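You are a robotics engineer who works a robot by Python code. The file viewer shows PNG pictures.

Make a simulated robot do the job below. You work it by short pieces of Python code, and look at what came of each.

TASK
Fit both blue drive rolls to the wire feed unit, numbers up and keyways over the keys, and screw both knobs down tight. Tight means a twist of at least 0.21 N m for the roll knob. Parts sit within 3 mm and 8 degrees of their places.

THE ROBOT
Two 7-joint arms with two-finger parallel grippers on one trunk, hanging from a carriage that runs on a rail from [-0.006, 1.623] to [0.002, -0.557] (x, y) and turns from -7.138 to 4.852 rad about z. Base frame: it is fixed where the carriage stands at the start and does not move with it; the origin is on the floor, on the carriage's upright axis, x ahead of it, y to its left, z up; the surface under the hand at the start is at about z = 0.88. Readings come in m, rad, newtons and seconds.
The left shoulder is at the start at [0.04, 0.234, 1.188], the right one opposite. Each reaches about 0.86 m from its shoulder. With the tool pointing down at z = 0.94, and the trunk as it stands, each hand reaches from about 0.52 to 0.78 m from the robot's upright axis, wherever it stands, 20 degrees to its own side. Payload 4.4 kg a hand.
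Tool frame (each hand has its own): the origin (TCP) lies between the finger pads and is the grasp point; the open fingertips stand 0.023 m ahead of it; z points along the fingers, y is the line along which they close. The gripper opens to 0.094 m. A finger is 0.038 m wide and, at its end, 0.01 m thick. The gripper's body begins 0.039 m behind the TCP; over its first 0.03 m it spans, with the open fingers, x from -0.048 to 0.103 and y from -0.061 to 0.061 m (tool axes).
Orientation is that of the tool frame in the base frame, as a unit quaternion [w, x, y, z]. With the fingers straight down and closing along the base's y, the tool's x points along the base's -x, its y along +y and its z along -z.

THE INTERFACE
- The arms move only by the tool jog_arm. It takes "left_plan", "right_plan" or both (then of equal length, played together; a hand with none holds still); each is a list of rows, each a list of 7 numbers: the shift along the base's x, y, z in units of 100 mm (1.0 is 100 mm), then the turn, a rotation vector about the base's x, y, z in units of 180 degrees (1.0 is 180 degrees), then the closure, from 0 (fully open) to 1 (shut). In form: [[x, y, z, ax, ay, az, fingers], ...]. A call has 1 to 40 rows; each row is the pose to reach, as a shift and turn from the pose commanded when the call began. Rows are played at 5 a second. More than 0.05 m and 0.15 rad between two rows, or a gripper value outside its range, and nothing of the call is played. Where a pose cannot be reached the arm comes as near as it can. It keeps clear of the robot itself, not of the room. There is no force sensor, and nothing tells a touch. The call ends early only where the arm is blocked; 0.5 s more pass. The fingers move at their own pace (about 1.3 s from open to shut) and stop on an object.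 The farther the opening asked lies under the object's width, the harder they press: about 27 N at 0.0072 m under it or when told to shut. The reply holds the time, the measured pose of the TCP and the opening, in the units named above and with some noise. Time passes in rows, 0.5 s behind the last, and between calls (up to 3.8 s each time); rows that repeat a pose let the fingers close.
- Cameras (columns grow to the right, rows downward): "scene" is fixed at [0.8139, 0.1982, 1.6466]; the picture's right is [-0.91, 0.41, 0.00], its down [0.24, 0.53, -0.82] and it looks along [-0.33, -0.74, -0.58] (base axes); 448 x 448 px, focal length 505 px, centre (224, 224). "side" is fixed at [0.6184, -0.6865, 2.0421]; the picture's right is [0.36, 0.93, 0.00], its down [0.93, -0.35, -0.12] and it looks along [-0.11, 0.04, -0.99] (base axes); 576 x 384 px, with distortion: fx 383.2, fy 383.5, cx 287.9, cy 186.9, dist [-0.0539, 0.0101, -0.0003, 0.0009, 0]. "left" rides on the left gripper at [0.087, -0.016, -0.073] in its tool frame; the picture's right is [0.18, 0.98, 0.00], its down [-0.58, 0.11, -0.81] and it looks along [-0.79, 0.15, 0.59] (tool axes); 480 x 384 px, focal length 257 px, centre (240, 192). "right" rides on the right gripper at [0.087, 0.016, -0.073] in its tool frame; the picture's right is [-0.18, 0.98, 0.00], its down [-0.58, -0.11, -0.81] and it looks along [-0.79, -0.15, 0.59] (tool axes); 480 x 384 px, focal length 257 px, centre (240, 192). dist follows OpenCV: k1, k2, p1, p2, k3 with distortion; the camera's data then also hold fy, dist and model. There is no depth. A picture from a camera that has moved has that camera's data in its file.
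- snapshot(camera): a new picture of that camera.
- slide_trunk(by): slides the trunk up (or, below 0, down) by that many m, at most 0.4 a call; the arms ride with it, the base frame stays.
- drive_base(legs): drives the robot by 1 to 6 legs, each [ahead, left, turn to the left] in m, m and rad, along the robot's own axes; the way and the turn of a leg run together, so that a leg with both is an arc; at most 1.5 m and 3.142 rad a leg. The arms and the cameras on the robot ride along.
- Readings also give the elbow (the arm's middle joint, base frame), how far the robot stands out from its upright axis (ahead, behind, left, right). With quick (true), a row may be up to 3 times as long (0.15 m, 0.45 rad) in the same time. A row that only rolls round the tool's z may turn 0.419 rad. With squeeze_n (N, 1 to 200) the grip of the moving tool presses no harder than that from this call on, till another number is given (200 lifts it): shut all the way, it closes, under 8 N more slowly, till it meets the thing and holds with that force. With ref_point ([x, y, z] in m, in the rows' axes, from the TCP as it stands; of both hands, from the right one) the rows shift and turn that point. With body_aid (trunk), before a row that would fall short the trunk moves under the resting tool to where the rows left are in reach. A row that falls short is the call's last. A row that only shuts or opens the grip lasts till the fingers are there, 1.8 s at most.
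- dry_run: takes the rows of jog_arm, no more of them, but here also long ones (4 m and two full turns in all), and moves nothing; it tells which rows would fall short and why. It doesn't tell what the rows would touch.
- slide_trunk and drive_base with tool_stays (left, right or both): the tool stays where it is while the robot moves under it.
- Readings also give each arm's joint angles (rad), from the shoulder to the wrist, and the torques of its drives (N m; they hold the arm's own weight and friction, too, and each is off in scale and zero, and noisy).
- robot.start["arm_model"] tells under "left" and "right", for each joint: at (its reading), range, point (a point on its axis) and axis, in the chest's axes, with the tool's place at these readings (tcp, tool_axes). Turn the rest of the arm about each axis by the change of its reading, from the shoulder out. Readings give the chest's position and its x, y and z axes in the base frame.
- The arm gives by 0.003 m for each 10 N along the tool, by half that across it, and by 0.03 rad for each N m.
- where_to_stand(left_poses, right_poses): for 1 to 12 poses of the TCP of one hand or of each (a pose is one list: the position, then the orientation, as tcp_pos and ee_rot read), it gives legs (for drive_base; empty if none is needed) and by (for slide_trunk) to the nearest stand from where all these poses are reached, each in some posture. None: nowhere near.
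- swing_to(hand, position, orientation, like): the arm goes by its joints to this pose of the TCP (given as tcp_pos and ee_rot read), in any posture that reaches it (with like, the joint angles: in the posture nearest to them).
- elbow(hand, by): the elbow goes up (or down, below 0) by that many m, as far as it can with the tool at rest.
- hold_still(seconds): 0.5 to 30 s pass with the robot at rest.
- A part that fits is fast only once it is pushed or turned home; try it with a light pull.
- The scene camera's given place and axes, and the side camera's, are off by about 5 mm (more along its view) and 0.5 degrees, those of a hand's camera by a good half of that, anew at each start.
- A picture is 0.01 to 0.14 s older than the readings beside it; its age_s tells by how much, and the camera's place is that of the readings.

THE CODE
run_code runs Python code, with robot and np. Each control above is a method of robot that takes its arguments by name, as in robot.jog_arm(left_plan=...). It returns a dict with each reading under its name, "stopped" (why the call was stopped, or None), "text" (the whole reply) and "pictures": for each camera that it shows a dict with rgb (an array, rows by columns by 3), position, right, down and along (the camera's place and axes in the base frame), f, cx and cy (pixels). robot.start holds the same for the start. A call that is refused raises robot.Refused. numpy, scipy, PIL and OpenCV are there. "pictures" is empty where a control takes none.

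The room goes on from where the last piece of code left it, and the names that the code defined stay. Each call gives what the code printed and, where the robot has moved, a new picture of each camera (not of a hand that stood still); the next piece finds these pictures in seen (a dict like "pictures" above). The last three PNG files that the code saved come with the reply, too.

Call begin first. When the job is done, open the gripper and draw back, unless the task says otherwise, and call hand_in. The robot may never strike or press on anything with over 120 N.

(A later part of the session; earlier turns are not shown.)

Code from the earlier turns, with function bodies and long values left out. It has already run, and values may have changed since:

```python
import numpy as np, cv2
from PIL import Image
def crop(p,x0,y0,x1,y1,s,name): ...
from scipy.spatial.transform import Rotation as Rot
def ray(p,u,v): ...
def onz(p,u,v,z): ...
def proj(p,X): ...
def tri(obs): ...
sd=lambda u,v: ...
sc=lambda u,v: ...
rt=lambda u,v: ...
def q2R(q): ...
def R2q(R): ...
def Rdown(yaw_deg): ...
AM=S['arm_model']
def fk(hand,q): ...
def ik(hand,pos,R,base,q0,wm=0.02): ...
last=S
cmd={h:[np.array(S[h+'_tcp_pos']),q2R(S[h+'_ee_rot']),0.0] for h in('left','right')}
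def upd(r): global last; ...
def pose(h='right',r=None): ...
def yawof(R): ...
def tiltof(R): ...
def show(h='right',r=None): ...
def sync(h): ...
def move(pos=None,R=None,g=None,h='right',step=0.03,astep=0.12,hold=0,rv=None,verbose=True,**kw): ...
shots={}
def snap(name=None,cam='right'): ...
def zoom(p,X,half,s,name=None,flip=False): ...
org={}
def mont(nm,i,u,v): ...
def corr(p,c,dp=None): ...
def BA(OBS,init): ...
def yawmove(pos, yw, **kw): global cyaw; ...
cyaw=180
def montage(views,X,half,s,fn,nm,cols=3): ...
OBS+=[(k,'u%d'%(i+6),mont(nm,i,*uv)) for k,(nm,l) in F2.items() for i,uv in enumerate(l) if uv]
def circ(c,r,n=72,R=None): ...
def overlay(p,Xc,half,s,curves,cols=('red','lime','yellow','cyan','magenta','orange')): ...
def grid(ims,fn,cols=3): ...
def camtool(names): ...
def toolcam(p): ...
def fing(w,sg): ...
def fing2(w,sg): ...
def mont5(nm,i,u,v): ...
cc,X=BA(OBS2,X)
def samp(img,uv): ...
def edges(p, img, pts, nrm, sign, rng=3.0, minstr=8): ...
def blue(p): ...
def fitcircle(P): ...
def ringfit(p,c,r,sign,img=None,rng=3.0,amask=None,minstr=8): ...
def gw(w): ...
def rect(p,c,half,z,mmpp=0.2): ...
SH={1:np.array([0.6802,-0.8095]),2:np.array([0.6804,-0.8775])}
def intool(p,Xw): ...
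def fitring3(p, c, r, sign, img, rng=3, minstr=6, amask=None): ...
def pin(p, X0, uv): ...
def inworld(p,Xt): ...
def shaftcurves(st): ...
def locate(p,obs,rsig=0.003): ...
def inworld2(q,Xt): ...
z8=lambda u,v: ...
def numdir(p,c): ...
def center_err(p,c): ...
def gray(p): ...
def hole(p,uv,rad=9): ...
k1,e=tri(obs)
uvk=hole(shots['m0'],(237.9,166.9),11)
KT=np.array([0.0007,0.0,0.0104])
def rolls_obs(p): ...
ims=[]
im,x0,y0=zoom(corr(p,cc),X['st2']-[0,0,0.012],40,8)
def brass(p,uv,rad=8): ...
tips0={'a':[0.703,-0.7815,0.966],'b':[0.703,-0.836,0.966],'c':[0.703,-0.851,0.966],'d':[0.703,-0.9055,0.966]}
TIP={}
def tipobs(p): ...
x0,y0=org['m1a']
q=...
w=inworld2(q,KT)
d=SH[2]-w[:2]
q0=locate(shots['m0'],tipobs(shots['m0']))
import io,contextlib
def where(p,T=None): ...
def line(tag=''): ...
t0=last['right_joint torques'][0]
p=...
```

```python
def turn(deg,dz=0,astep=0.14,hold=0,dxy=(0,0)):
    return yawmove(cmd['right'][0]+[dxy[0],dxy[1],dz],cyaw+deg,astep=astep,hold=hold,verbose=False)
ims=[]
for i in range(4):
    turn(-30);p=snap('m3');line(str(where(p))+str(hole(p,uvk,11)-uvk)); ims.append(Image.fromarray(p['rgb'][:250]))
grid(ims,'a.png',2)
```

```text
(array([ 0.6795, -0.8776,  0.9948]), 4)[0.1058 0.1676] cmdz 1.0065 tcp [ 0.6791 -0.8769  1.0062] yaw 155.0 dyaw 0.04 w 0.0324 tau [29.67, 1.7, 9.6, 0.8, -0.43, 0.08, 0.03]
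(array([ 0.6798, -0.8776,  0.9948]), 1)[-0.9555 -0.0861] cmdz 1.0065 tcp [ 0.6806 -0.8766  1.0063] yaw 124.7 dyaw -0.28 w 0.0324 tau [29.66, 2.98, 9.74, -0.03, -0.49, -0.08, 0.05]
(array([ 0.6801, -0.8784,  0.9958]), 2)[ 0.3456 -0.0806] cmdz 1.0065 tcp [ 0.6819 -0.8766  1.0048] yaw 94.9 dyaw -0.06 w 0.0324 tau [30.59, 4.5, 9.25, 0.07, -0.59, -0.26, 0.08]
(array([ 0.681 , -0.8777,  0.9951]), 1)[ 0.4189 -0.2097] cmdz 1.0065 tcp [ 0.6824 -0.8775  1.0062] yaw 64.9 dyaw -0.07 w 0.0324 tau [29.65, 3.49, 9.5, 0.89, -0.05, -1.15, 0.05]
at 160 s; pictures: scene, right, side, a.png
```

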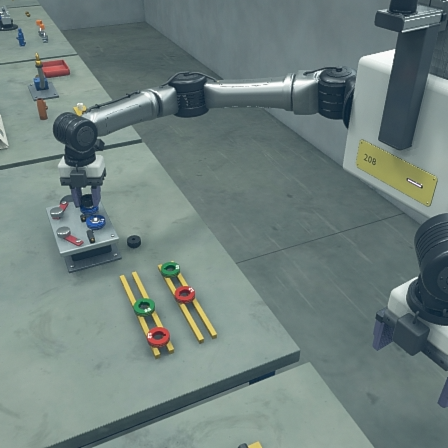

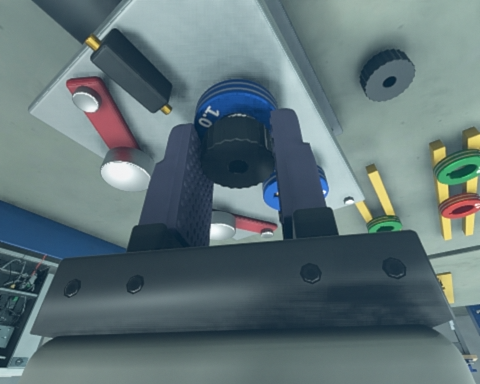

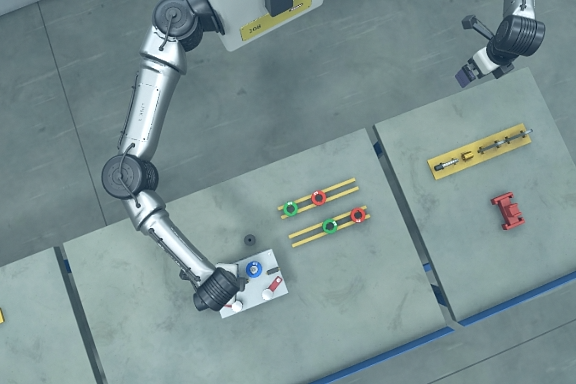

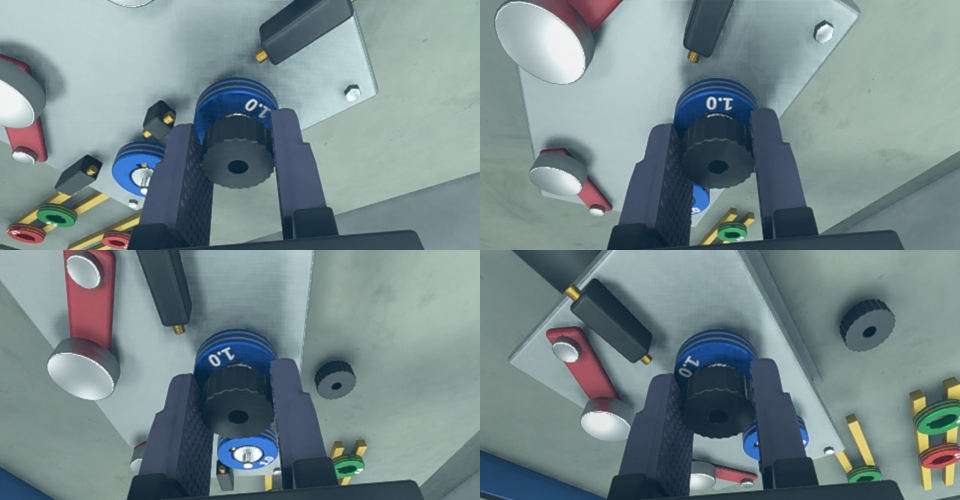

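```python
for i in range(6):
    move(cmd['right'][0]+[0,0,-0.001],hold=1,verbose=False);p=snap('m2');line(str(where(p)))
    if last['right_joint torques'][0]<27.5: break
```

```text
(array([ 0.6808, -0.8778,  0.9949]), 1) cmdz 1.0055 tcp [ 0.6824 -0.8775  1.0062] yaw 64.8 dyaw -0.16 w 0.0324 tau [28.45, 3.26, 8.7, 0.84, -0.05, -0.92, 0.07]
(array([ 0.6808, -0.8778,  0.9949]), 1) cmdz 1.0045 tcp [ 0.6824 -0.8775  1.0062] yaw 64.8 dyaw -0.16 w 0.0324 tau [27.07, 3.6, 8.0, 1.22, -0.27, -0.78, 0.07]
at 161 s; pictures: scene, side
```

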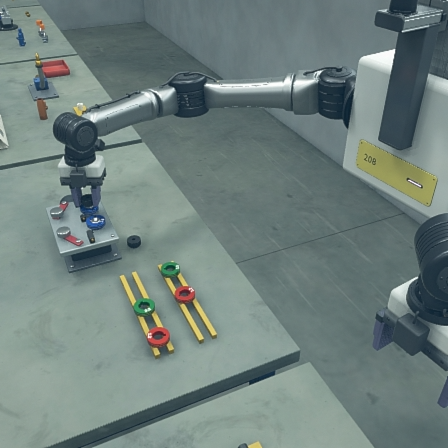

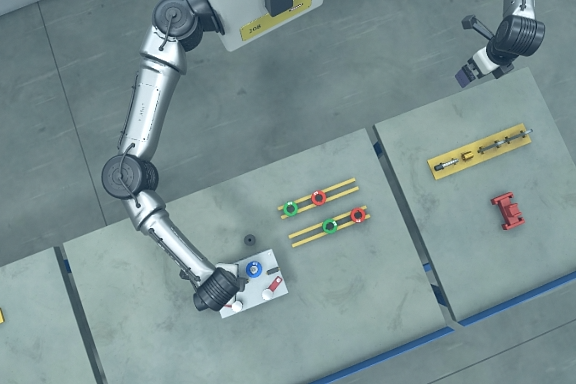

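```python
TAU0=np.array([29.5,1.2,9.2,1.25,0.06,-0.09,0.05]); TS=np.array([0.5,0.7,0.3,0.35,0.08,0.08,0.03])
def jac(r=None):
    r=r or last;q=r['right_joint angles'];m=AM['right'];T=np.eye(4);ax=[];pt=[]
    for i in range(7):
        a=np.array(m['axis'][i]);a=a/np.linalg.norm(a);p=np.array(m['point'][i])
        pt.append(T[:3,:3]@p+T[:3,3]);ax.append(T[:3,:3]@a)
        R=Rot.from_rotvec(a*(q[i]-m['at'][i])).as_matrix();Ti=np.eye(4);Ti[:3,:3]=R;Ti[:3,3]=p-R@p;T=T@Ti
    tcp=T[:3,:3]@np.array(m['tcp'])+T[:3,3]-[0,0,0.02];A=np.array(r['chest axes']).T
    if A[1,0]<0: A=A.T
    return np.array([np.r_[A@np.cross(ax[i],tcp-pt[i]),A@ax[i]] for i in range(7)])
def force(tau=None):
    J=jac();dt=np.array(last['right_joint torques'] if tau is None else tau)-TAU0
    A=-J[:,[0,1,2,5]]/TS[:,None]
    return np.linalg.lstsq(A,dt/TS,rcond=None)[0]
print(force())
for i in range(6):
    F=force(); dxy=np.clip(F[:2]*0.00012,-0.0008,0.0008); dz=np.clip((F[2]-4)*0.00025,-0.001,0.001)-0.0001
    turn(-30,dz=dz,dxy=dxy);p=snap('m3');line(str(where(p))+' F'+str(force().round(2)))
print(cyaw,last['right_joint angles'],cmd['right'][0])
```

```text
[2.8379 2.8864 2.2955 0.0152]
(array([ 0.6815, -0.8763,  0.994 ]), 1) F[1.95 0.75 2.68 0.02] cmdz 1.0040 tcp [ 0.6829 -0.878   1.0061] yaw 34.7 dyaw -0.34 w 0.0324 tau [27.27, 2.54, 8.1, 1.63, 0.05, -0.46, 0.07]
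(array([ 0.6796, -0.8785,  0.9956]), 2) F[ 5.31 -0.25  1.96  0.01] cmdz 1.0035 tcp [ 0.6835 -0.8795  1.0054] yaw 5.0 dyaw 0.04 w 0.0324 tau [27.09, 2.49, 7.97, 1.72, 0.53, -0.93, 0.06]
(array([ 0.6798, -0.8778,  0.9948]), 2) F[ 2.58 -1.45  7.92  0.02] cmdz 1.0029 tcp [ 0.6832 -0.8788  1.0055] yaw -25.1 dyaw -0.07 w 0.0324 tau [23.89, 1.89, 6.72, 2.0, 0.5, -0.38, 0.07]
(array([ 0.6804, -0.8779,  0.9931]), 2) F[-0.64 -2.66  6.6  -0.07] cmdz 1.0038 tcp [ 0.6827 -0.8793  1.0054] yaw -55.0 dyaw -0.03 w 0.0324 tau [25.06, 1.08, 7.78, 2.61, 0.45, 0.25, -0.02]
(array([ 0.6801, -0.8786,  0.9922]), 2) F[-1.45 -1.2   4.37  0.03] cmdz 1.0044 tcp [ 0.6818 -0.8796  1.0055] yaw -85.1 dyaw -0.06 w 0.0324 tau [27.03, 1.34, 8.06, 2.45, 0.09, 0.26, 0.09]
(array([ 0.6793, -0.8773,  0.9941]), 3) F[-3.41 -0.15  5.5   0.06] cmdz 1.0044 tcp [ 0.6812 -0.88    1.004 ] yaw -115.1 dyaw -0.07 w 0.0324 tau [27.08, 1.46, 7.76, 1.49, -0.2, 0.51, 0.11]
-115 [1.312, 0.864, -1.222, 1.168, 1.354, -1.642, 2.419] [ 0.6823 -0.8794  1.0044]
at 168 s; pictures: scene, right, side
```

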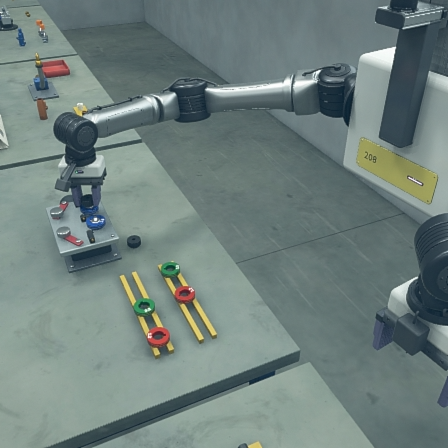

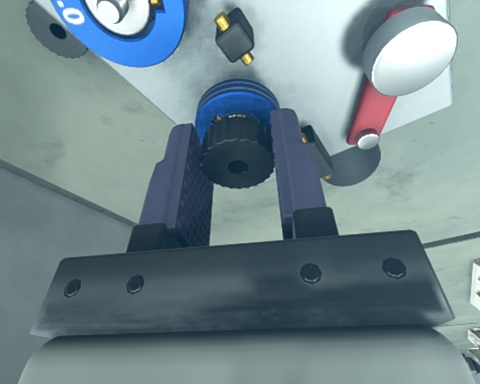

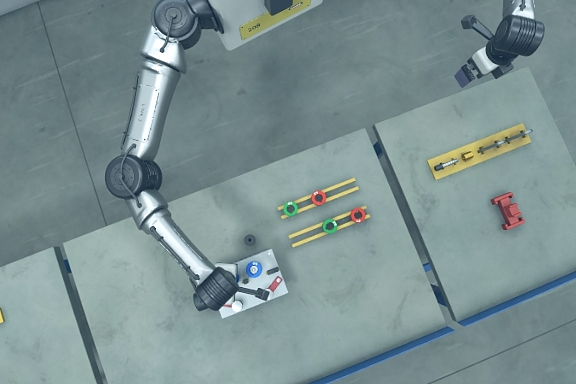

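```python
turn(-20,dxy=(-0.0005,0));line(' F'+str(force().round(2)))
z0=cmd['right'][0][2]
for i in range(4):
    move(cmd['right'][0]+[0,0,0.001],hold=1,verbose=False);p=snap('m2');line(str(where(p))+' F'+str(force().round(2)))
    if force()[2]<-4: break
print(hole(p,uvk,11)-uvk,last['right_joint angles'])
```

```text
F[-1.6  -1.27  3.93 -0.04] cmdz 1.0044 tcp [ 0.6808 -0.8797  1.0039] yaw -135.0 dyaw 0.03 w 0.0324 tau [26.85, 1.65, 8.48, 2.53, 0.11, 0.3, 0.02]
(array([ 0.6794, -0.8776,  0.9937]), 3) F[-0.66 -2.    1.48 -0.07] cmdz 1.0054 tcp [ 0.6808 -0.8797  1.0039] yaw -135.1 dyaw -0.08 w 0.0324 tau [28.83, 1.22, 8.7, 2.82, 0.32, 0.2, -0.02]
(array([ 0.6794, -0.8776,  0.9936]), 3) F[ 0.2  -2.37 -1.7  -0.09] cmdz 1.0064 tcp [ 0.6808 -0.8797  1.0039] yaw -135.0 dyaw 0.03 w 0.0324 tau [30.75, 1.1, 9.44, 3.14, 0.45, 0.08, -0.04]
(array([ 0.6794, -0.8776,  0.9937]), 3) F[-0.66 -2.38 -6.23 -0.04] cmdz 1.0074 tcp [ 0.6808 -0.8797  1.0039] yaw -135.0 dyaw 0.03 w 0.0324 tau [33.5, 1.75, 10.98, 3.39, 0.4, 0.23, 0.01]
[0.03   0.2794] [1.297, 0.859, -1.19, 1.166, 1.335, -1.66, 2.765]
at 171 s; pictures: scene, right, side
```

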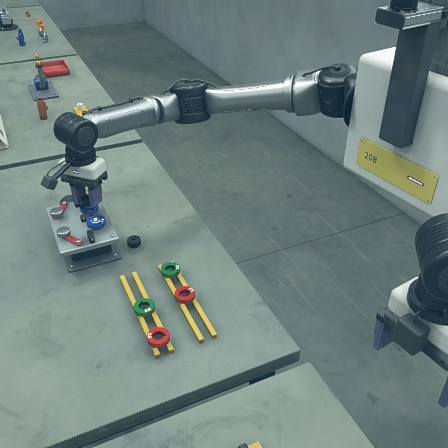

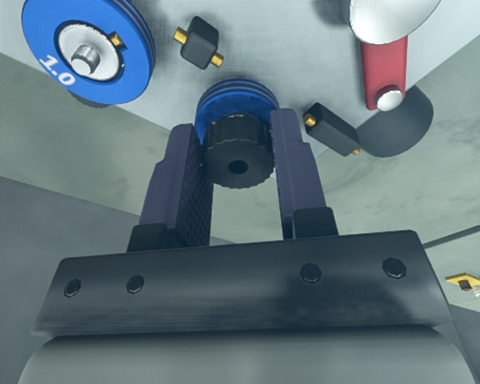

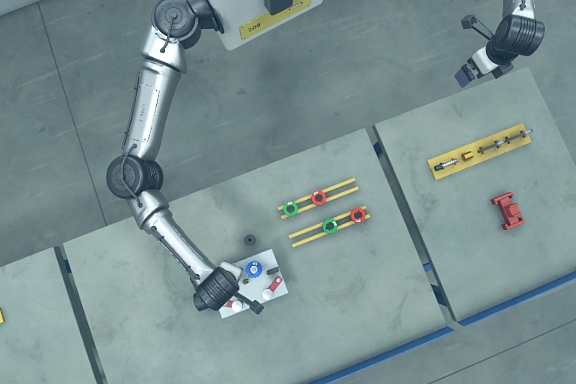

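```python
def regrip(xy,z,yw=185,sq=10):
    move(g=gw(0.047),hold=2,verbose=False)
    assert last['right_width']>0.044,last['right_width']
    yawmove(np.r_[xy,z],yw,astep=0.149,hold=2,verbose=False)
    p=snap('rg');print('open: knob top',where(p,onz(toolcam(p),*hole(p,(238,167),11),KT[2])),'hole px',hole(p,(238,167),11),'tau',last['right_joint torques'])
    move(g=1.0,hold=0,verbose=False,squeeze_n=sq); move(hold=2,verbose=False)
    line('gripped F'+str(force().round(1)))
def stroke(end=-135,stepdeg=40,pitch=0.00125,lim=0.13,fz=1.0):
    while cyaw>end+1e-6:
        F=force();dg=min(stepdeg,cyaw-end)
        dxy=np.clip(F[:2]*0.00008,-0.0006,0.0006); dz=np.clip((F[2]-fz)*0.00015,-0.0006,0.0006)-pitch*dg/360
        turn(-dg,dz=dz,dxy=dxy);t7=last['right_joint torques'][6]-TAU0[6]
        print('yaw',cyaw,'cmd',cmd['right'][0],'z %.4f'%pose()[0][2],'F',force().round(1)[:3],'t7 %.2f'%t7,'w',last['right_width'],last['stopped'] or '')
        if t7>lim or last['stopped']: return True
    return False
move(cmd['right'][0]+[0,0,-0.0016],hold=1,verbose=False);line(' F'+str(force().round(2)))
regrip([0.6815,-0.8791],1.0050)
print(stroke())
p=snap('m3');print(where(p),hole(p,(238,167),11))
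```

```text
F[-2.52 -1.55 -2.39 -0.04] cmdz 1.0058 tcp [ 0.6808 -0.8797  1.0039] yaw -134.8 dyaw 0.18 w 0.0324 tau [31.43, 1.81, 10.11, 2.92, 0.11, 0.48, 0.02]
open: knob top (array([ 0.6795, -0.8777,  0.9943]), 4) hole px [238.2115 167.9437] tau [28.25, 2.03, 8.93, 1.61, 0.04, -0.11, 0.09]
gripped F[-0.   0.1  1.   0. ] cmdz 1.0050 tcp [ 0.6809 -0.8785  1.0049] yaw -175.1 dyaw -0.07 w 0.0335 tau [28.99, 1.58, 8.8, 1.26, 0.05, -0.08, 0.05]
yaw 145 cmd [ 0.6815 -0.8791  1.0049] z 1.0039 F [-2.6  1.9  1.4] t7 -0.09 w 0.0335 
yaw 105 cmd [ 0.6813 -0.8789  1.0048] z 1.0037 F [3.2 1.4 0.6] t7 0.02 w 0.0335 
yaw 65 cmd [ 0.6815 -0.8788  1.0046] z 1.0047 F [1.3 1.9 1.2] t7 0.03 w 0.0335 
yaw 25 cmd [ 0.6816 -0.8787  1.0045] z 1.0045 F [2.9 0.8 0.2] t7 0.01 w 0.0335 
yaw -15 cmd [ 0.6819 -0.8786  1.0042] z 1.0042 F [ 5.  -1.9 -0.5] t7 0.00 w 0.0335 
yaw -55 cmd [ 0.6823 -0.8788  1.0039] z 1.0041 F [ 2.9 -1.3  0.2] t7 0.03 w 0.0335 
yaw -95 cmd [ 0.6825 -0.8789  1.0036] z 1.0039 F [-0.4 -2.1  0.9] t7 -0.08 w 0.0335 
yaw -135 cmd [ 0.6825 -0.879   1.0034] z 1.0039 F [-0.3 -1.7  1.1] t7 0.02 w 0.0335 
False
(array([ 0.6801, -0.8769,  0.9928]), 3) [238.1634 168.5217]
at 196 s; pictures: scene, side
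```

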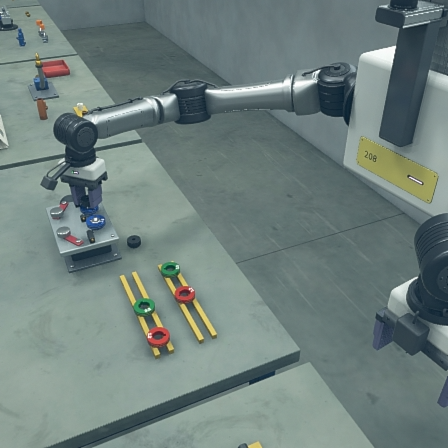

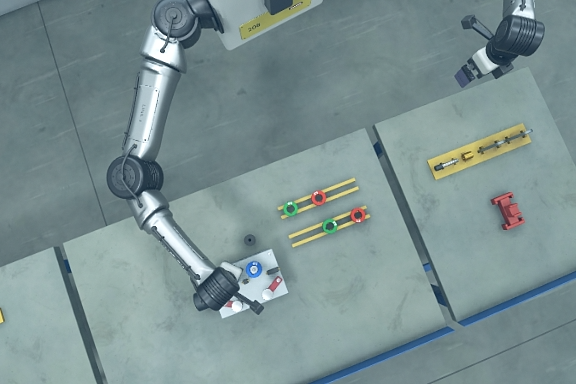

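```python
def knobz(p,k):
    with contextlib.redirect_stdout(io.StringIO()): q=locate(p,tipobs(p))
    o,d=ray(q,*hole(p,(238,167),11)); t=((SH[k]-o[:2])@d[:2])/(d[:2]@d[:2]); return o+t*d
print('m2',knobz(shots['m2'],2),'rg',knobz(shots['rg'],2),'m3',knobz(shots['m3'],2))
regrip([0.6817,-0.8788],1.0038); print('knob',knobz(shots['rg'],2))
print(stroke())
p=snap('m3');print(knobz(p,2))
zoom(p,[235,140],60,8,'a.png');
```

```text
m2 [ 0.6801 -0.8771  0.9947] rg [ 0.6804 -0.8778  0.9951] m3 [ 0.6801 -0.877   0.9937]
open: knob top (array([ 0.6793, -0.8777,  0.993 ]), 4) hole px [240.6832 168.0194] tau [29.53, 1.79, 9.04, 1.36, 0.04, -0.16, 0.01]
gripped F[-0.8 -2.1  0.7 -0. ] cmdz 1.0038 tcp [ 0.681  -0.8783  1.004 ] yaw -175.2 dyaw -0.19 w 0.0325 tau [29.41, -0.1, 9.23, 1.94, 0.35, 0.21, 0.04]
knob [ 0.6804 -0.8778  0.994 ]
yaw 145 cmd [ 0.6816 -0.879   1.0036] z 1.0039 F [0.3 0.3 1.2] t7 -0.07 w 0.0325 
yaw 105 cmd [ 0.6817 -0.8789  1.0035] z 1.0043 F [1.5 1.4 1.3] t7 0.01 w 0.0325 
yaw 65 cmd [ 0.6818 -0.8788  1.0034] z 1.0042 F [1.6 2.2 1. ] t7 0.03 w 0.0325 
yaw 25 cmd [ 0.6819 -0.8787  1.0033] z 1.0029 F [0.4 1.3 1.1] t7 0.03 w 0.0325 
yaw -15 cmd [ 0.6819 -0.8786  1.0031] z 1.0028 F [ 2.2 -2.   1. ] t7 0.04 w 0.0326 
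yaw -55 cmd [ 0.6821 -0.8787  1.003 ] z 1.0028 F [ 2.9 -1.5 -0.1] t7 -0.03 w 0.0326 
yaw -95 cmd [ 0.6823 -0.8788  1.0027] z 1.0027 F [-0.7 -1.9  1.2] t7 0.01 w 0.0326 
yaw -135 cmd [ 0.6823 -0.879   1.0026] z 1.0025 F [0.4 0.1 1.1] t7 0.04 w 0.0326 
False
[ 0.6801 -0.8771  0.9925]
a.png origin 175 80 scale 8
at 221 s; pictures: scene, side, a.png
```

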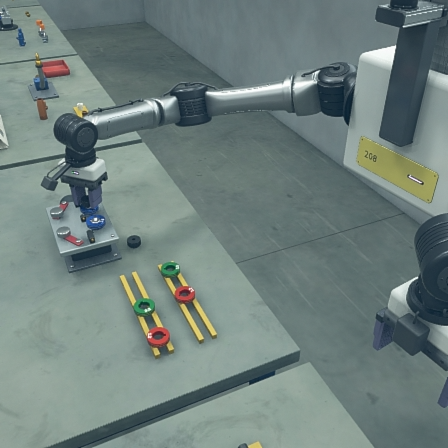

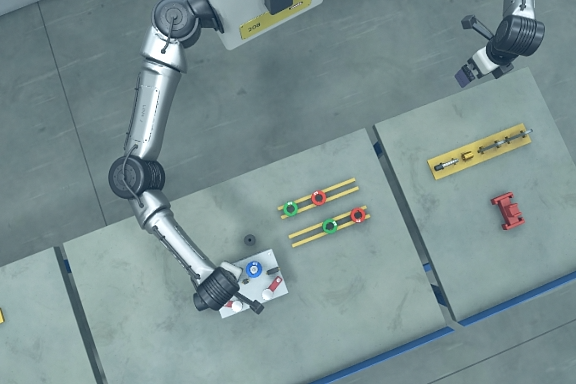

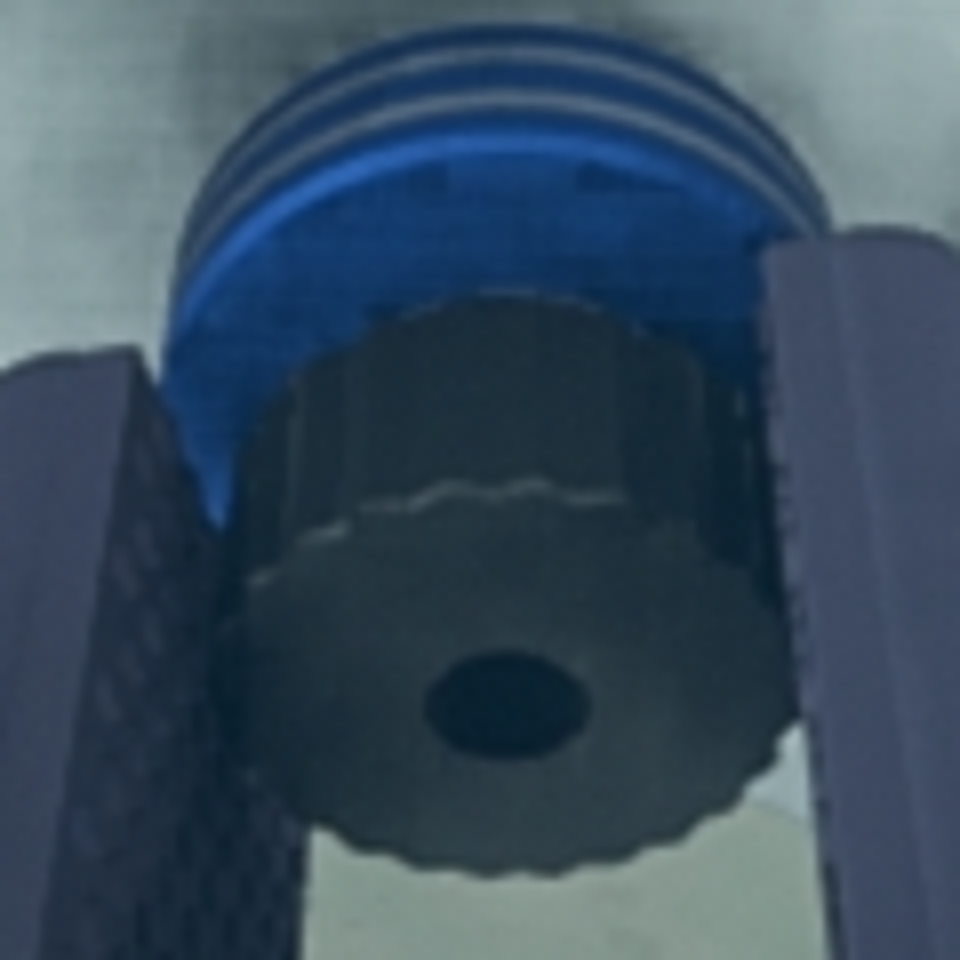

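```python
for s_ in range(3):
    regrip([0.6819,-0.8788],cmd['right'][0][2]); print('knob',knobz(shots['rg'],2))
    done=stroke(stepdeg=32)
    p=snap('m3');print(done,cyaw,knobz(p,2))
    if done: break
zoom(p,[235,140],60,8,'a.png');
```

```text
open: knob top (array([ 0.6798, -0.8777,  0.9923]), 4) hole px [238.1769 168.2266] tau [28.03, 2.3, 9.18, 1.68, 0.06, 0.04, 0.07]
gripped F[ 0.  -0.1  1.2 -0. ] cmdz 1.0026 tcp [ 0.6809 -0.8791  1.0024] yaw -175.2 dyaw -0.19 w 0.0334 tau [28.84, 1.96, 8.77, 1.4, 0.09, -0.07, 0.03]
knob [ 0.6804 -0.8778  0.9928]
yaw 153 cmd [ 0.6819 -0.8788  1.0025] z 1.0023 F [0.  0.4 1.6] t7 0.02 w 0.0334 
yaw 121 cmd [ 0.6819 -0.8788  1.0025] z 1.0029 F [1.  2.1 1.1] t7 -0.01 w 0.0334 
yaw 89 cmd [ 0.682  -0.8786  1.0024] z 1.0028 F [0.5 0.4 1.4] t7 -0.02 w 0.0334 
yaw 57 cmd [ 0.682  -0.8786  1.0024] z 1.0027 F [ 3.  -1.   0.5] t7 0.01 w 0.0334 
yaw 25 cmd [ 0.6823 -0.8787  1.0022] z 1.0020 F [1.3 0.9 0.5] t7 -0.03 w 0.0334 
yaw -7 cmd [ 0.6824 -0.8786  1.002 ] z 1.0019 F [ 2.6 -0.3 -0.2] t7 -0.03 w 0.0334 
yaw -39 cmd [ 0.6826 -0.8786  1.0017] z 1.0018 F [-0.1 -1.3  1.1] t7 -0.01 w 0.0334 
yaw -71 cmd [ 0.6826 -0.8787  1.0016] z 1.0017 F [-0.6 -3.1  1.3] t7 -0.02 w 0.0334 
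yaw -103 cmd [ 0.6825 -0.879   1.0015] z 1.0006 F [ 0.1 -0.3  0.7] t7 -0.04 w 0.0334 
yaw -135 cmd [ 0.6825 -0.879   1.0014] z 1.0005 F [-0.8  0.6  3.7] t7 -0.01 w 0.0334 
False -135 [ 0.6801 -0.8771  0.9915]
open: knob top (array([ 0.679 , -0.8776,  0.9904]), 4) hole px [238.7939 167.5584] tau [28.38, 2.72, 8.93, 1.57, 0.07, -0.07, 0.07]
gripped F[-0.1  0.1  1.  -0. ] cmdz 1.0014 tcp [ 0.6806 -0.8785  1.0015] yaw -175.0 dyaw 0.04 w 0.0334 tau [28.78, 2.17, 8.92, 1.48, 0.04, -0.06, 0.01]
knob [ 0.6804 -0.8777  0.9916]
yaw 153 cmd [ 0.6819 -0.8788  1.0013] z 1.0014 F [-2.4  1.8  2.5] t7 -0.02 w 0.0334 
yaw 121 cmd [ 0.6817 -0.8786  1.0014] z 1.0015 F [ 2.3  2.2 -1.9] t7 -0.04 w 0.0334 
yaw 89 cmd [ 0.6819 -0.8785  1.0008] z 1.0010 F [1.5 1.4 1.1] t7 -0.04 w 0.0334 
yaw 57 cmd [ 0.682  -0.8784  1.0007] z 1.0017 F [0.9 2.3 1. ] t7 0.02 w 0.0334 
yaw 25 cmd [ 0.6821 -0.8782  1.0006] z 1.0016 F [2.9 0.2 0.2] t7 0.06 w 0.0334 
yaw -7 cmd [ 0.6823 -0.8782  1.0004] z 0.9996 F [-0.2 -1.5  1.4] t7 0.15 w 0.0328 
True -7 [ 0.6802 -0.8781  0.9904]
a.png origin 175 80 scale 8
at 266 s; pictures: scene, right, side, a.png
```

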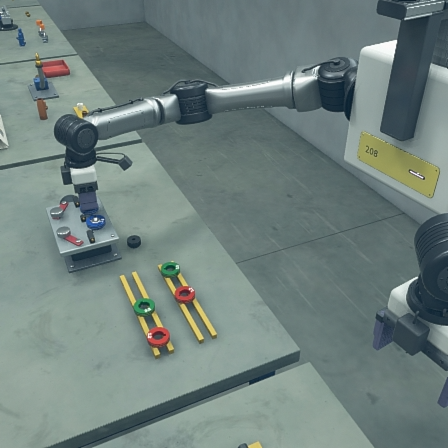

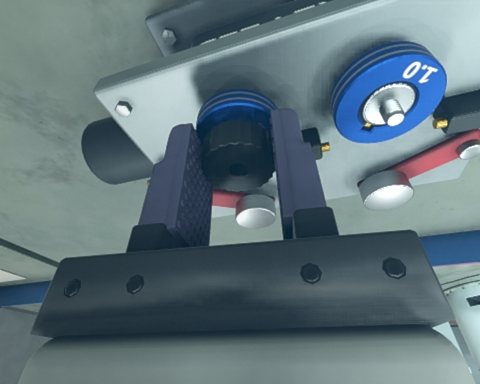

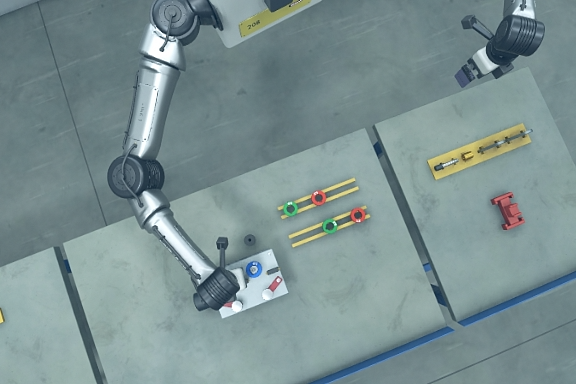

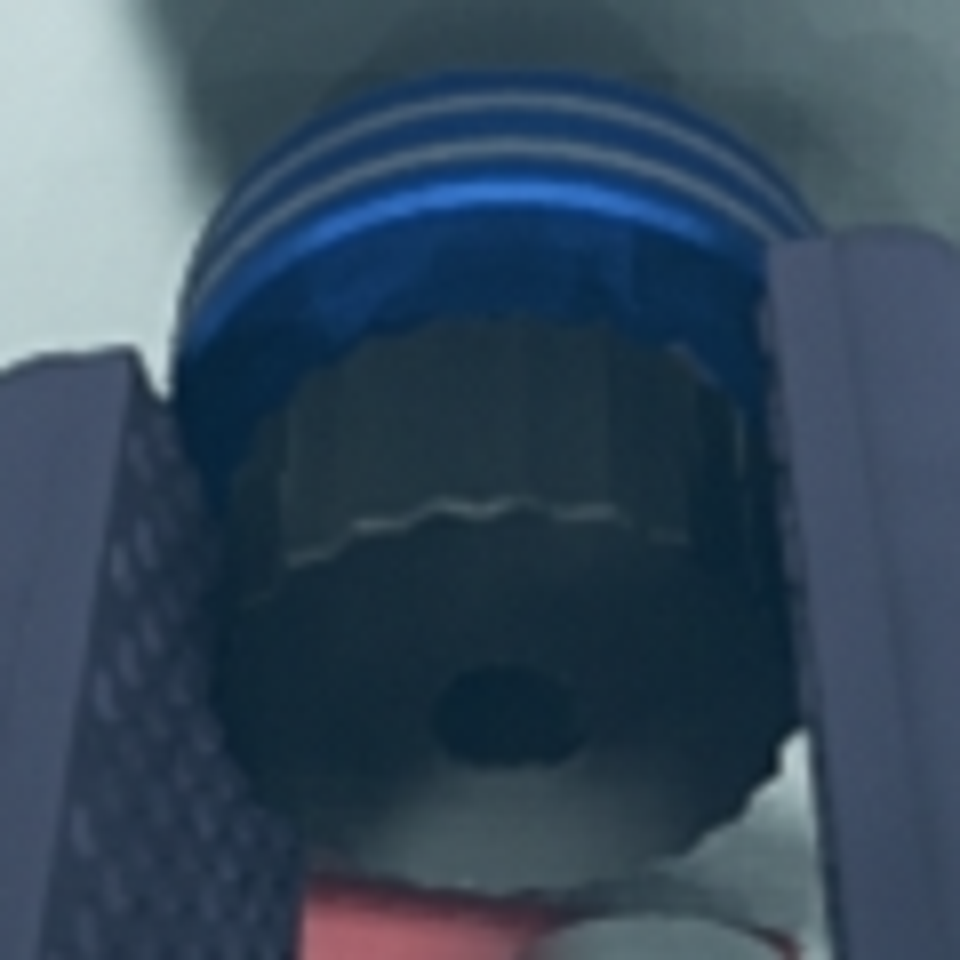

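```python
def t7avg(n=4):
    v=[last['right_joint torques'][6]]
    for i in range(n-1): v.append(upd(robot.hold_still(seconds=0.5))['right_joint torques'][6])
    return np.mean(v)
print('now',t7avg(5))
move(g=1.0,hold=4,verbose=False,squeeze_n=200);line()
ims=[]
for i in range(8):
    turn(-3,hold=1);t=t7avg(4);p=snap('t');line('t7 %.3f'%(t-0.045)+' F'+str(force().round(1)))
    ims.append(zoom(p,[238,152],42,4)[0].point(lambda t:min(255,int(255*(t/120)**0.8))))
    if t-0.045>0.40: break
grid(ims,'a.png',4)
```

```text
now 0.09
 cmdz 1.0004 tcp [ 0.6818 -0.8781  0.9996] yaw -6.9 dyaw 0.12 w 0.032 tau [28.56, 3.65, 8.78, 3.17, 0.26, 0.07, 0.04]
t7 0.102 F[-0.4 -2.4  1.2  0.1] cmdz 1.0004 tcp [ 0.6818 -0.8781  0.9996] yaw -9.8 dyaw 0.24 w 0.032 tau [29.06, 1.89, 8.65, 2.82, 0.43, 0.2, 0.12]
t7 0.168 F[ 1.9 -3.4 -0.   0.1] cmdz 1.0004 tcp [ 0.6818 -0.8781  0.9996] yaw -12.7 dyaw 0.26 w 0.032 tau [29.14, 1.9, 8.85, 3.51, 0.75, -0.11, 0.2]
t7 0.148 F[ 2.  -3.4  0.4  0.1] cmdz 1.0004 tcp [ 0.6818 -0.8781  0.9996] yaw -15.6 dyaw 0.37 w 0.032 tau [28.95, 1.78, 8.63, 3.55, 0.74, -0.13, 0.18]
t7 0.155 F[ 2.2 -3.3  0.4  0.1] cmdz 1.0004 tcp [ 0.6818 -0.8781  0.9996] yaw -18.8 dyaw 0.24 w 0.032 tau [28.88, 1.98, 8.56, 3.68, 0.74, -0.17, 0.17]
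t7 0.190 F[ 2.1 -3.4  1.1  0.2] cmdz 1.0004 tcp [ 0.6818 -0.8781  0.9996] yaw -21.6 dyaw 0.44 w 0.032 tau [28.26, 2.11, 8.6, 3.46, 0.76, -0.13, 0.24]
t7 0.193 F[-0.8 -3.   0.6  0.1] cmdz 1.0004 tcp [ 0.6818 -0.8782  0.9996] yaw -24.6 dyaw 0.40 w 0.032 tau [29.18, 2.64, 9.05, 3.27, 0.52, 0.34, 0.19]
t7 0.195 F[ 1.6 -3.8  0.1  0.1] cmdz 1.0004 tcp [ 0.6818 -0.8781  0.9996] yaw -27.8 dyaw 0.23 w 0.032 tau [28.92, 2.11, 8.96, 3.71, 0.81, -0.01, 0.16]
t7 0.198 F[-0.1 -2.6  0.2  0.1] cmdz 1.0004 tcp [ 0.6818 -0.8782  0.9996] yaw -30.6 dyaw 0.40 w 0.0318 tau [29.62, 2.0, 8.92, 2.79, 0.49, 0.17, 0.17]
at 286 s; pictures: scene, right, side, a.png
```

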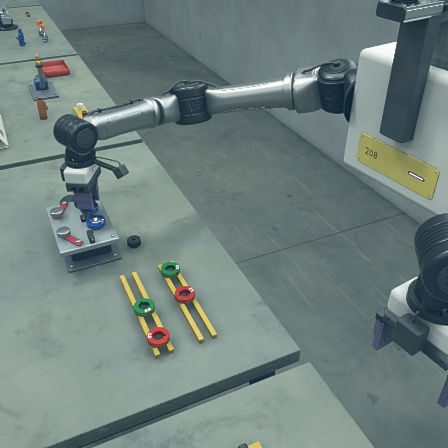

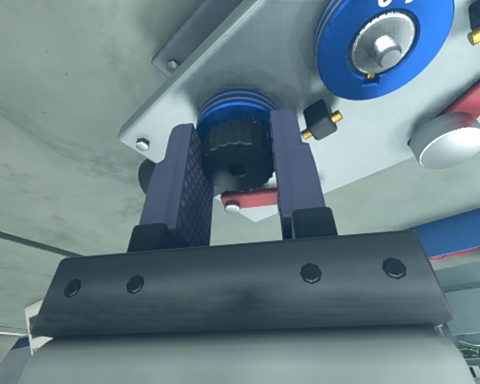

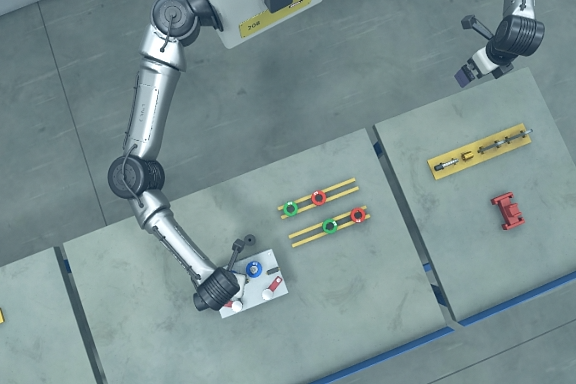

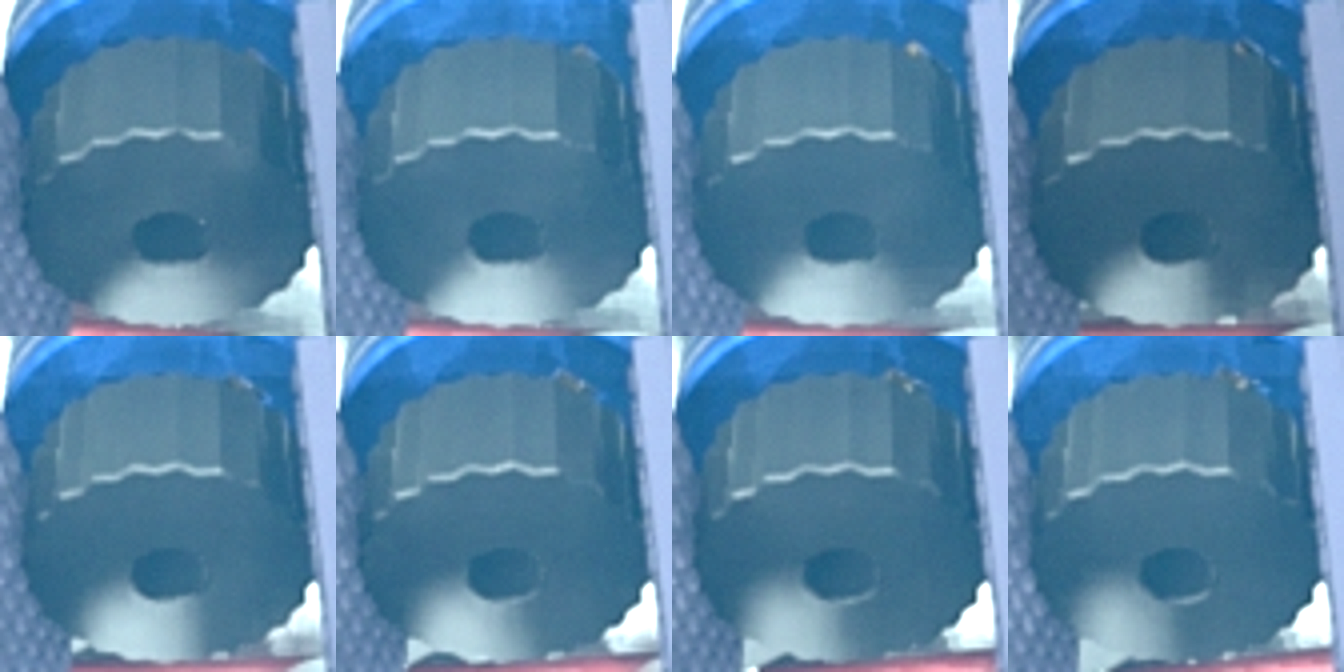

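```python
ims=[]
for i in range(8):
    F=force();turn(-5,hold=1,dxy=np.clip(F[:2]*0.00006,-0.0004,0.0004));t=t7avg(5);p=snap('t');line('t7 %.3f'%(t-0.045)+' F'+str(force().round(1)))
    ims.append(zoom(p,[238,152],42,4)[0].point(lambda t:min(255,int(255*(t/120)**0.8))))
    if t-0.045>0.36: break
grid(ims,'a.png',4)
```

```text
t7 0.189 F[-0.5 -2.5  0.5  0.1] cmdz 1.0004 tcp [ 0.6818 -0.8782  0.9996] yaw -35.9 dyaw 0.11 w 0.0318 tau [29.35, 1.98, 8.87, 3.31, 0.41, 0.23, 0.16]
t7 0.187 F[1.7 0.6 0.4 0.1] cmdz 1.0004 tcp [ 0.6818 -0.8782  0.9996] yaw -40.7 dyaw 0.29 w 0.0322 tau [29.37, 3.58, 8.18, 2.12, 0.05, -0.38, 0.18]
t7 0.199 F[ 2.1 -1.6 -0.2  0.1] cmdz 1.0004 tcp [ 0.6818 -0.8782  0.9996] yaw -45.9 dyaw 0.10 w 0.0322 tau [28.52, 3.98, 9.02, 3.48, 0.46, -0.25, 0.15]
t7 0.159 F[-0.7 -1.1  1.1  0.1] cmdz 1.0004 tcp [ 0.6819 -0.8782  0.9996] yaw -50.9 dyaw 0.07 w 0.0322 tau [28.49, 4.08, 8.87, 3.04, 0.19, 0.19, 0.12]
t7 0.215 F[ 0.6 -0.1  0.9  0.1] cmdz 1.0004 tcp [ 0.6818 -0.8782  0.9995] yaw -56.1 dyaw -0.05 w 0.0322 tau [28.79, 3.78, 8.45, 2.61, 0.08, -0.13, 0.18]
t7 0.251 F[ 0.5 -0.1  1.2  0.2] cmdz 1.0004 tcp [ 0.6818 -0.8782  0.9995] yaw -60.8 dyaw 0.17 w 0.0322 tau [28.67, 3.88, 8.38, 2.54, 0.08, -0.11, 0.24]
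t7 0.247 F[1.6 0.4 0.5 0.1] cmdz 1.0004 tcp [ 0.6818 -0.8782  0.9995] yaw -65.8 dyaw 0.18 w 0.0322 tau [29.23, 3.7, 8.2, 2.25, 0.07, -0.34, 0.19]
t7 0.257 F[-1.  -0.6  1.3  0.2] cmdz 1.0004 tcp [ 0.6818 -0.8782  0.9995] yaw -70.6 dyaw 0.38 w 0.0322 tau [28.73, 4.3, 8.46, 3.39, 0.01, 0.19, 0.22]
at 307 s; pictures: scene, right, side, a.png
```

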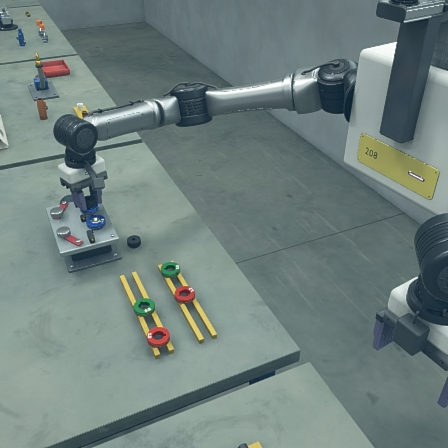

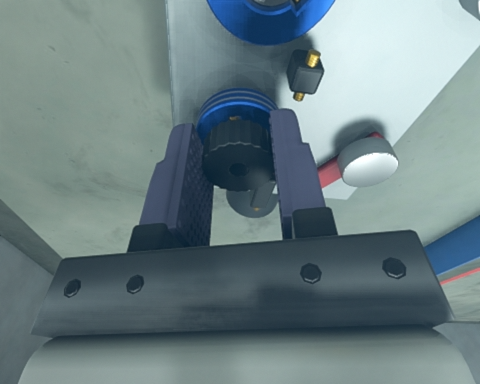

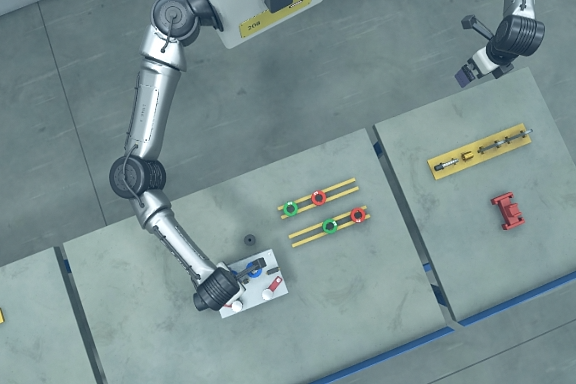

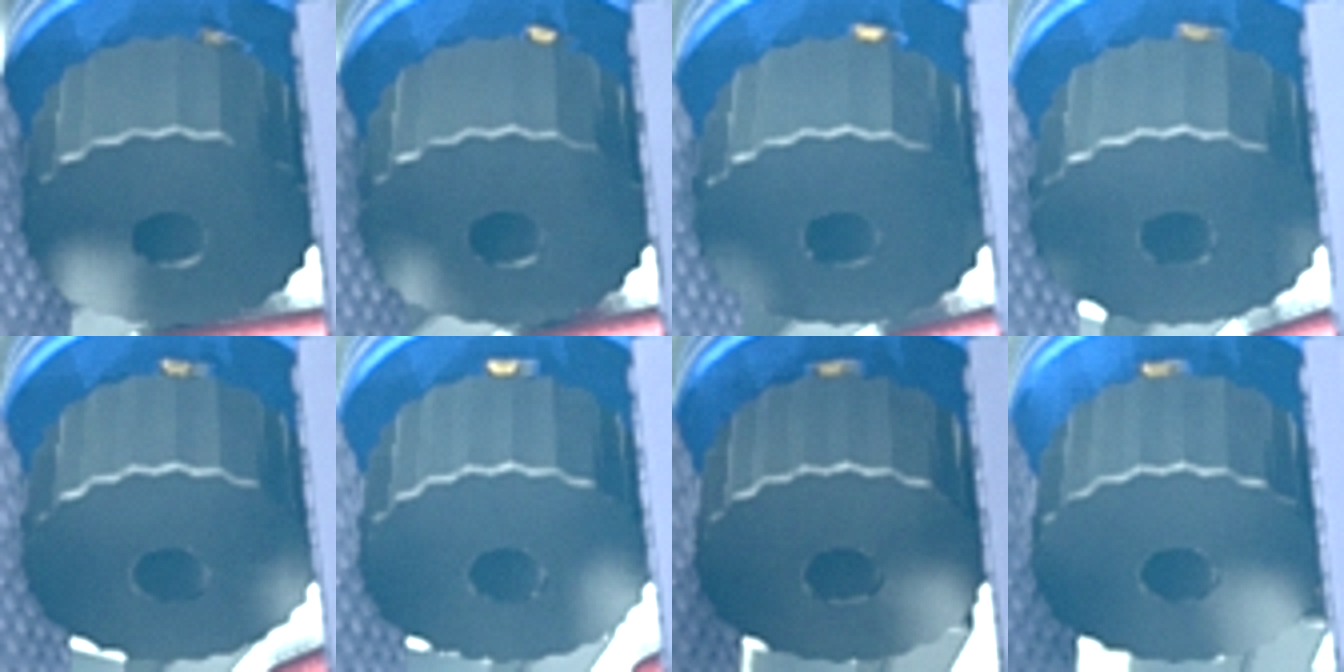

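```python
def series(n=4):
    v=[last['right_joint torques'][6]];y=[np.degrees((pose()[1]*cmd['right'][1].inv()).as_rotvec()[2])]
    for i in range(n-1):
        v.append(upd(robot.hold_still(seconds=0.5))['right_joint torques'][6]);y.append(np.degrees((pose()[1]*cmd['right'][1].inv()).as_rotvec()[2]))
    return np.array(v)-0.045,np.array(y).round(2)
ims=[]
for i in range(3):
    turn(-4,hold=0);print(cyaw,series(6));p=snap('t')
    ims.append(zoom(p,[238,152],42,4)[0].point(lambda t:min(255,int(255*(t/120)**0.8))))
grid(ims,'a.png',4)
```

```text
-75 (array([0.435, 0.275, 0.275, 0.175, 0.105, 0.105]), array([1.26, 0.78, 0.6 , 0.53, 0.37, 0.37]))
-79 (array([0.415, 0.395, 0.195, 0.205, 0.155, 0.175]), array([1.02, 0.77, 0.45, 0.36, 0.45, 0.45]))
-83 (array([0.335, 0.295, 0.195, 0.195, 0.145, 0.115]), array([0.7 , 0.54, 0.38, 0.38, 0.38, 0.38]))
at 316 s; pictures: scene, right, side, a.png
```

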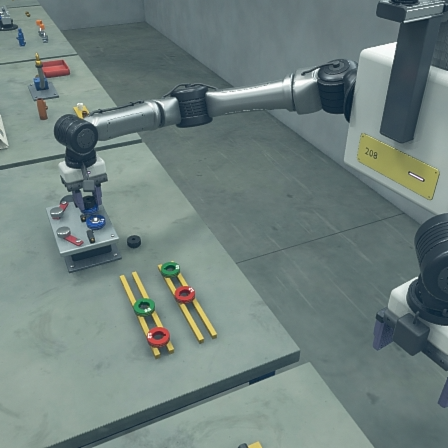

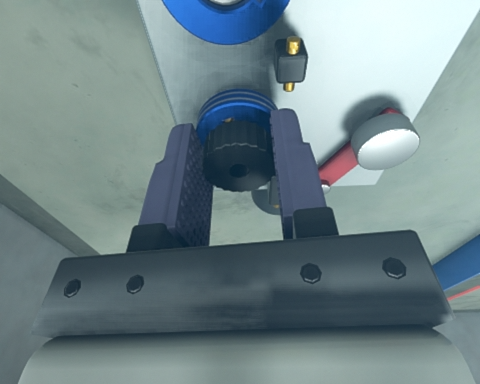

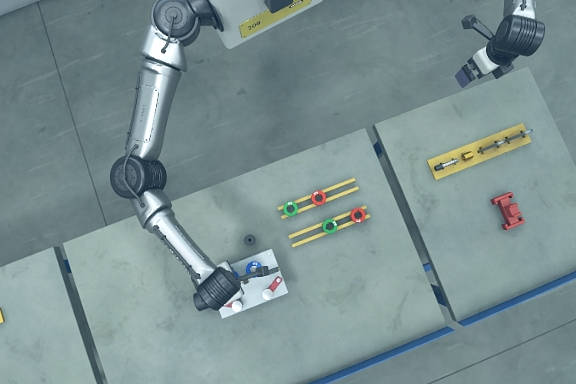

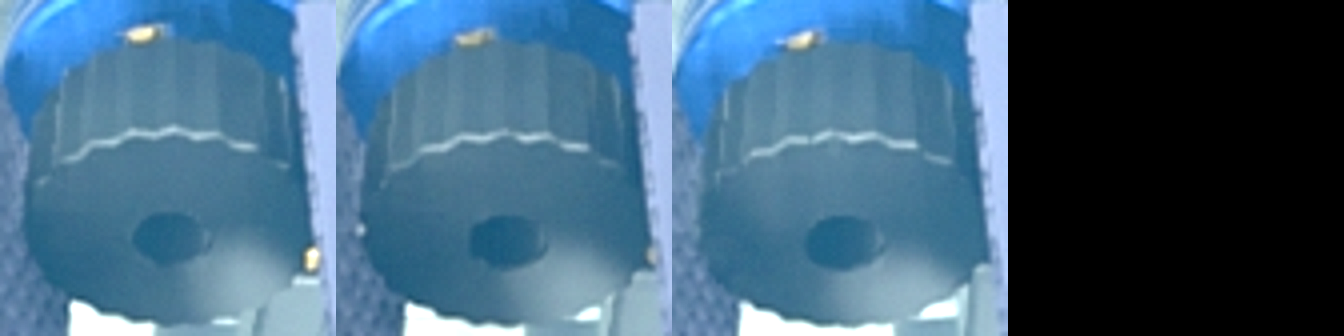

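```python
move(g=gw(0.047),hold=3,verbose=False);line()
move(cmd['right'][0]+[0,0,0.025],step=0.008,verbose=False)
move(np.r_[cmd['right'][0][:2],1.05],verbose=False)
yawmove([0.62,-0.85,1.05],0,g=gw(0.052),hold=3,verbose=False);p=snap('d4')
zoom(corr(p,cc),[0.68,-0.8435,0.975],80,6,'a.png')
yawmove([0.592,-0.8003,1.03],0,verbose=False)
yawmove([0.592,-0.8003,0.945],0,step=0.02,hold=3); p=snap('n7')
uv=hole(p,proj(corr(p,cc),k1)[0],11); c=onz(corr(p,cc),*uv,0.8975); print(uv,c,intool(p,c))
for cam in('scene','side'):
    q=snap(cam=cam); zoom(q,[0.62,-0.80,0.96],55,8,'b.png' if cam=='scene' else 'c.png')
```

```text
cmdz 1.0004 tcp [ 0.6815 -0.8783  0.9994] yaw -83.2 dyaw -0.19 w 0.047 tau [28.88, 3.46, 8.44, 2.83, 0.1, -0.08, 0.02]
a.png origin 181 78 scale 6
t 325.3 right [ 0.5914 -0.7996  0.9446] yaw 0.00 tilt [-0.004  0.004] w 0.0518 | err [-0.0006  0.0007 -0.0004] rot [ 0.004  0.004 -0.   ] stop None
   q [1.089, 0.939, -1.187, 1.618, 1.297, -1.569, 0.77] tau [24.68, 5.25, 9.82, 2.99, 0.14, -0.08, 0.02]
[240.6234 131.1016] [ 0.6005 -0.8004  0.8975] [-0.0104 -0.0004  0.0479]
b.png origin 72 164 scale 8
c.png origin 195 193 scale 8
at 325 s; pictures: scene, right, side, a.png, b.png, c.png
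```

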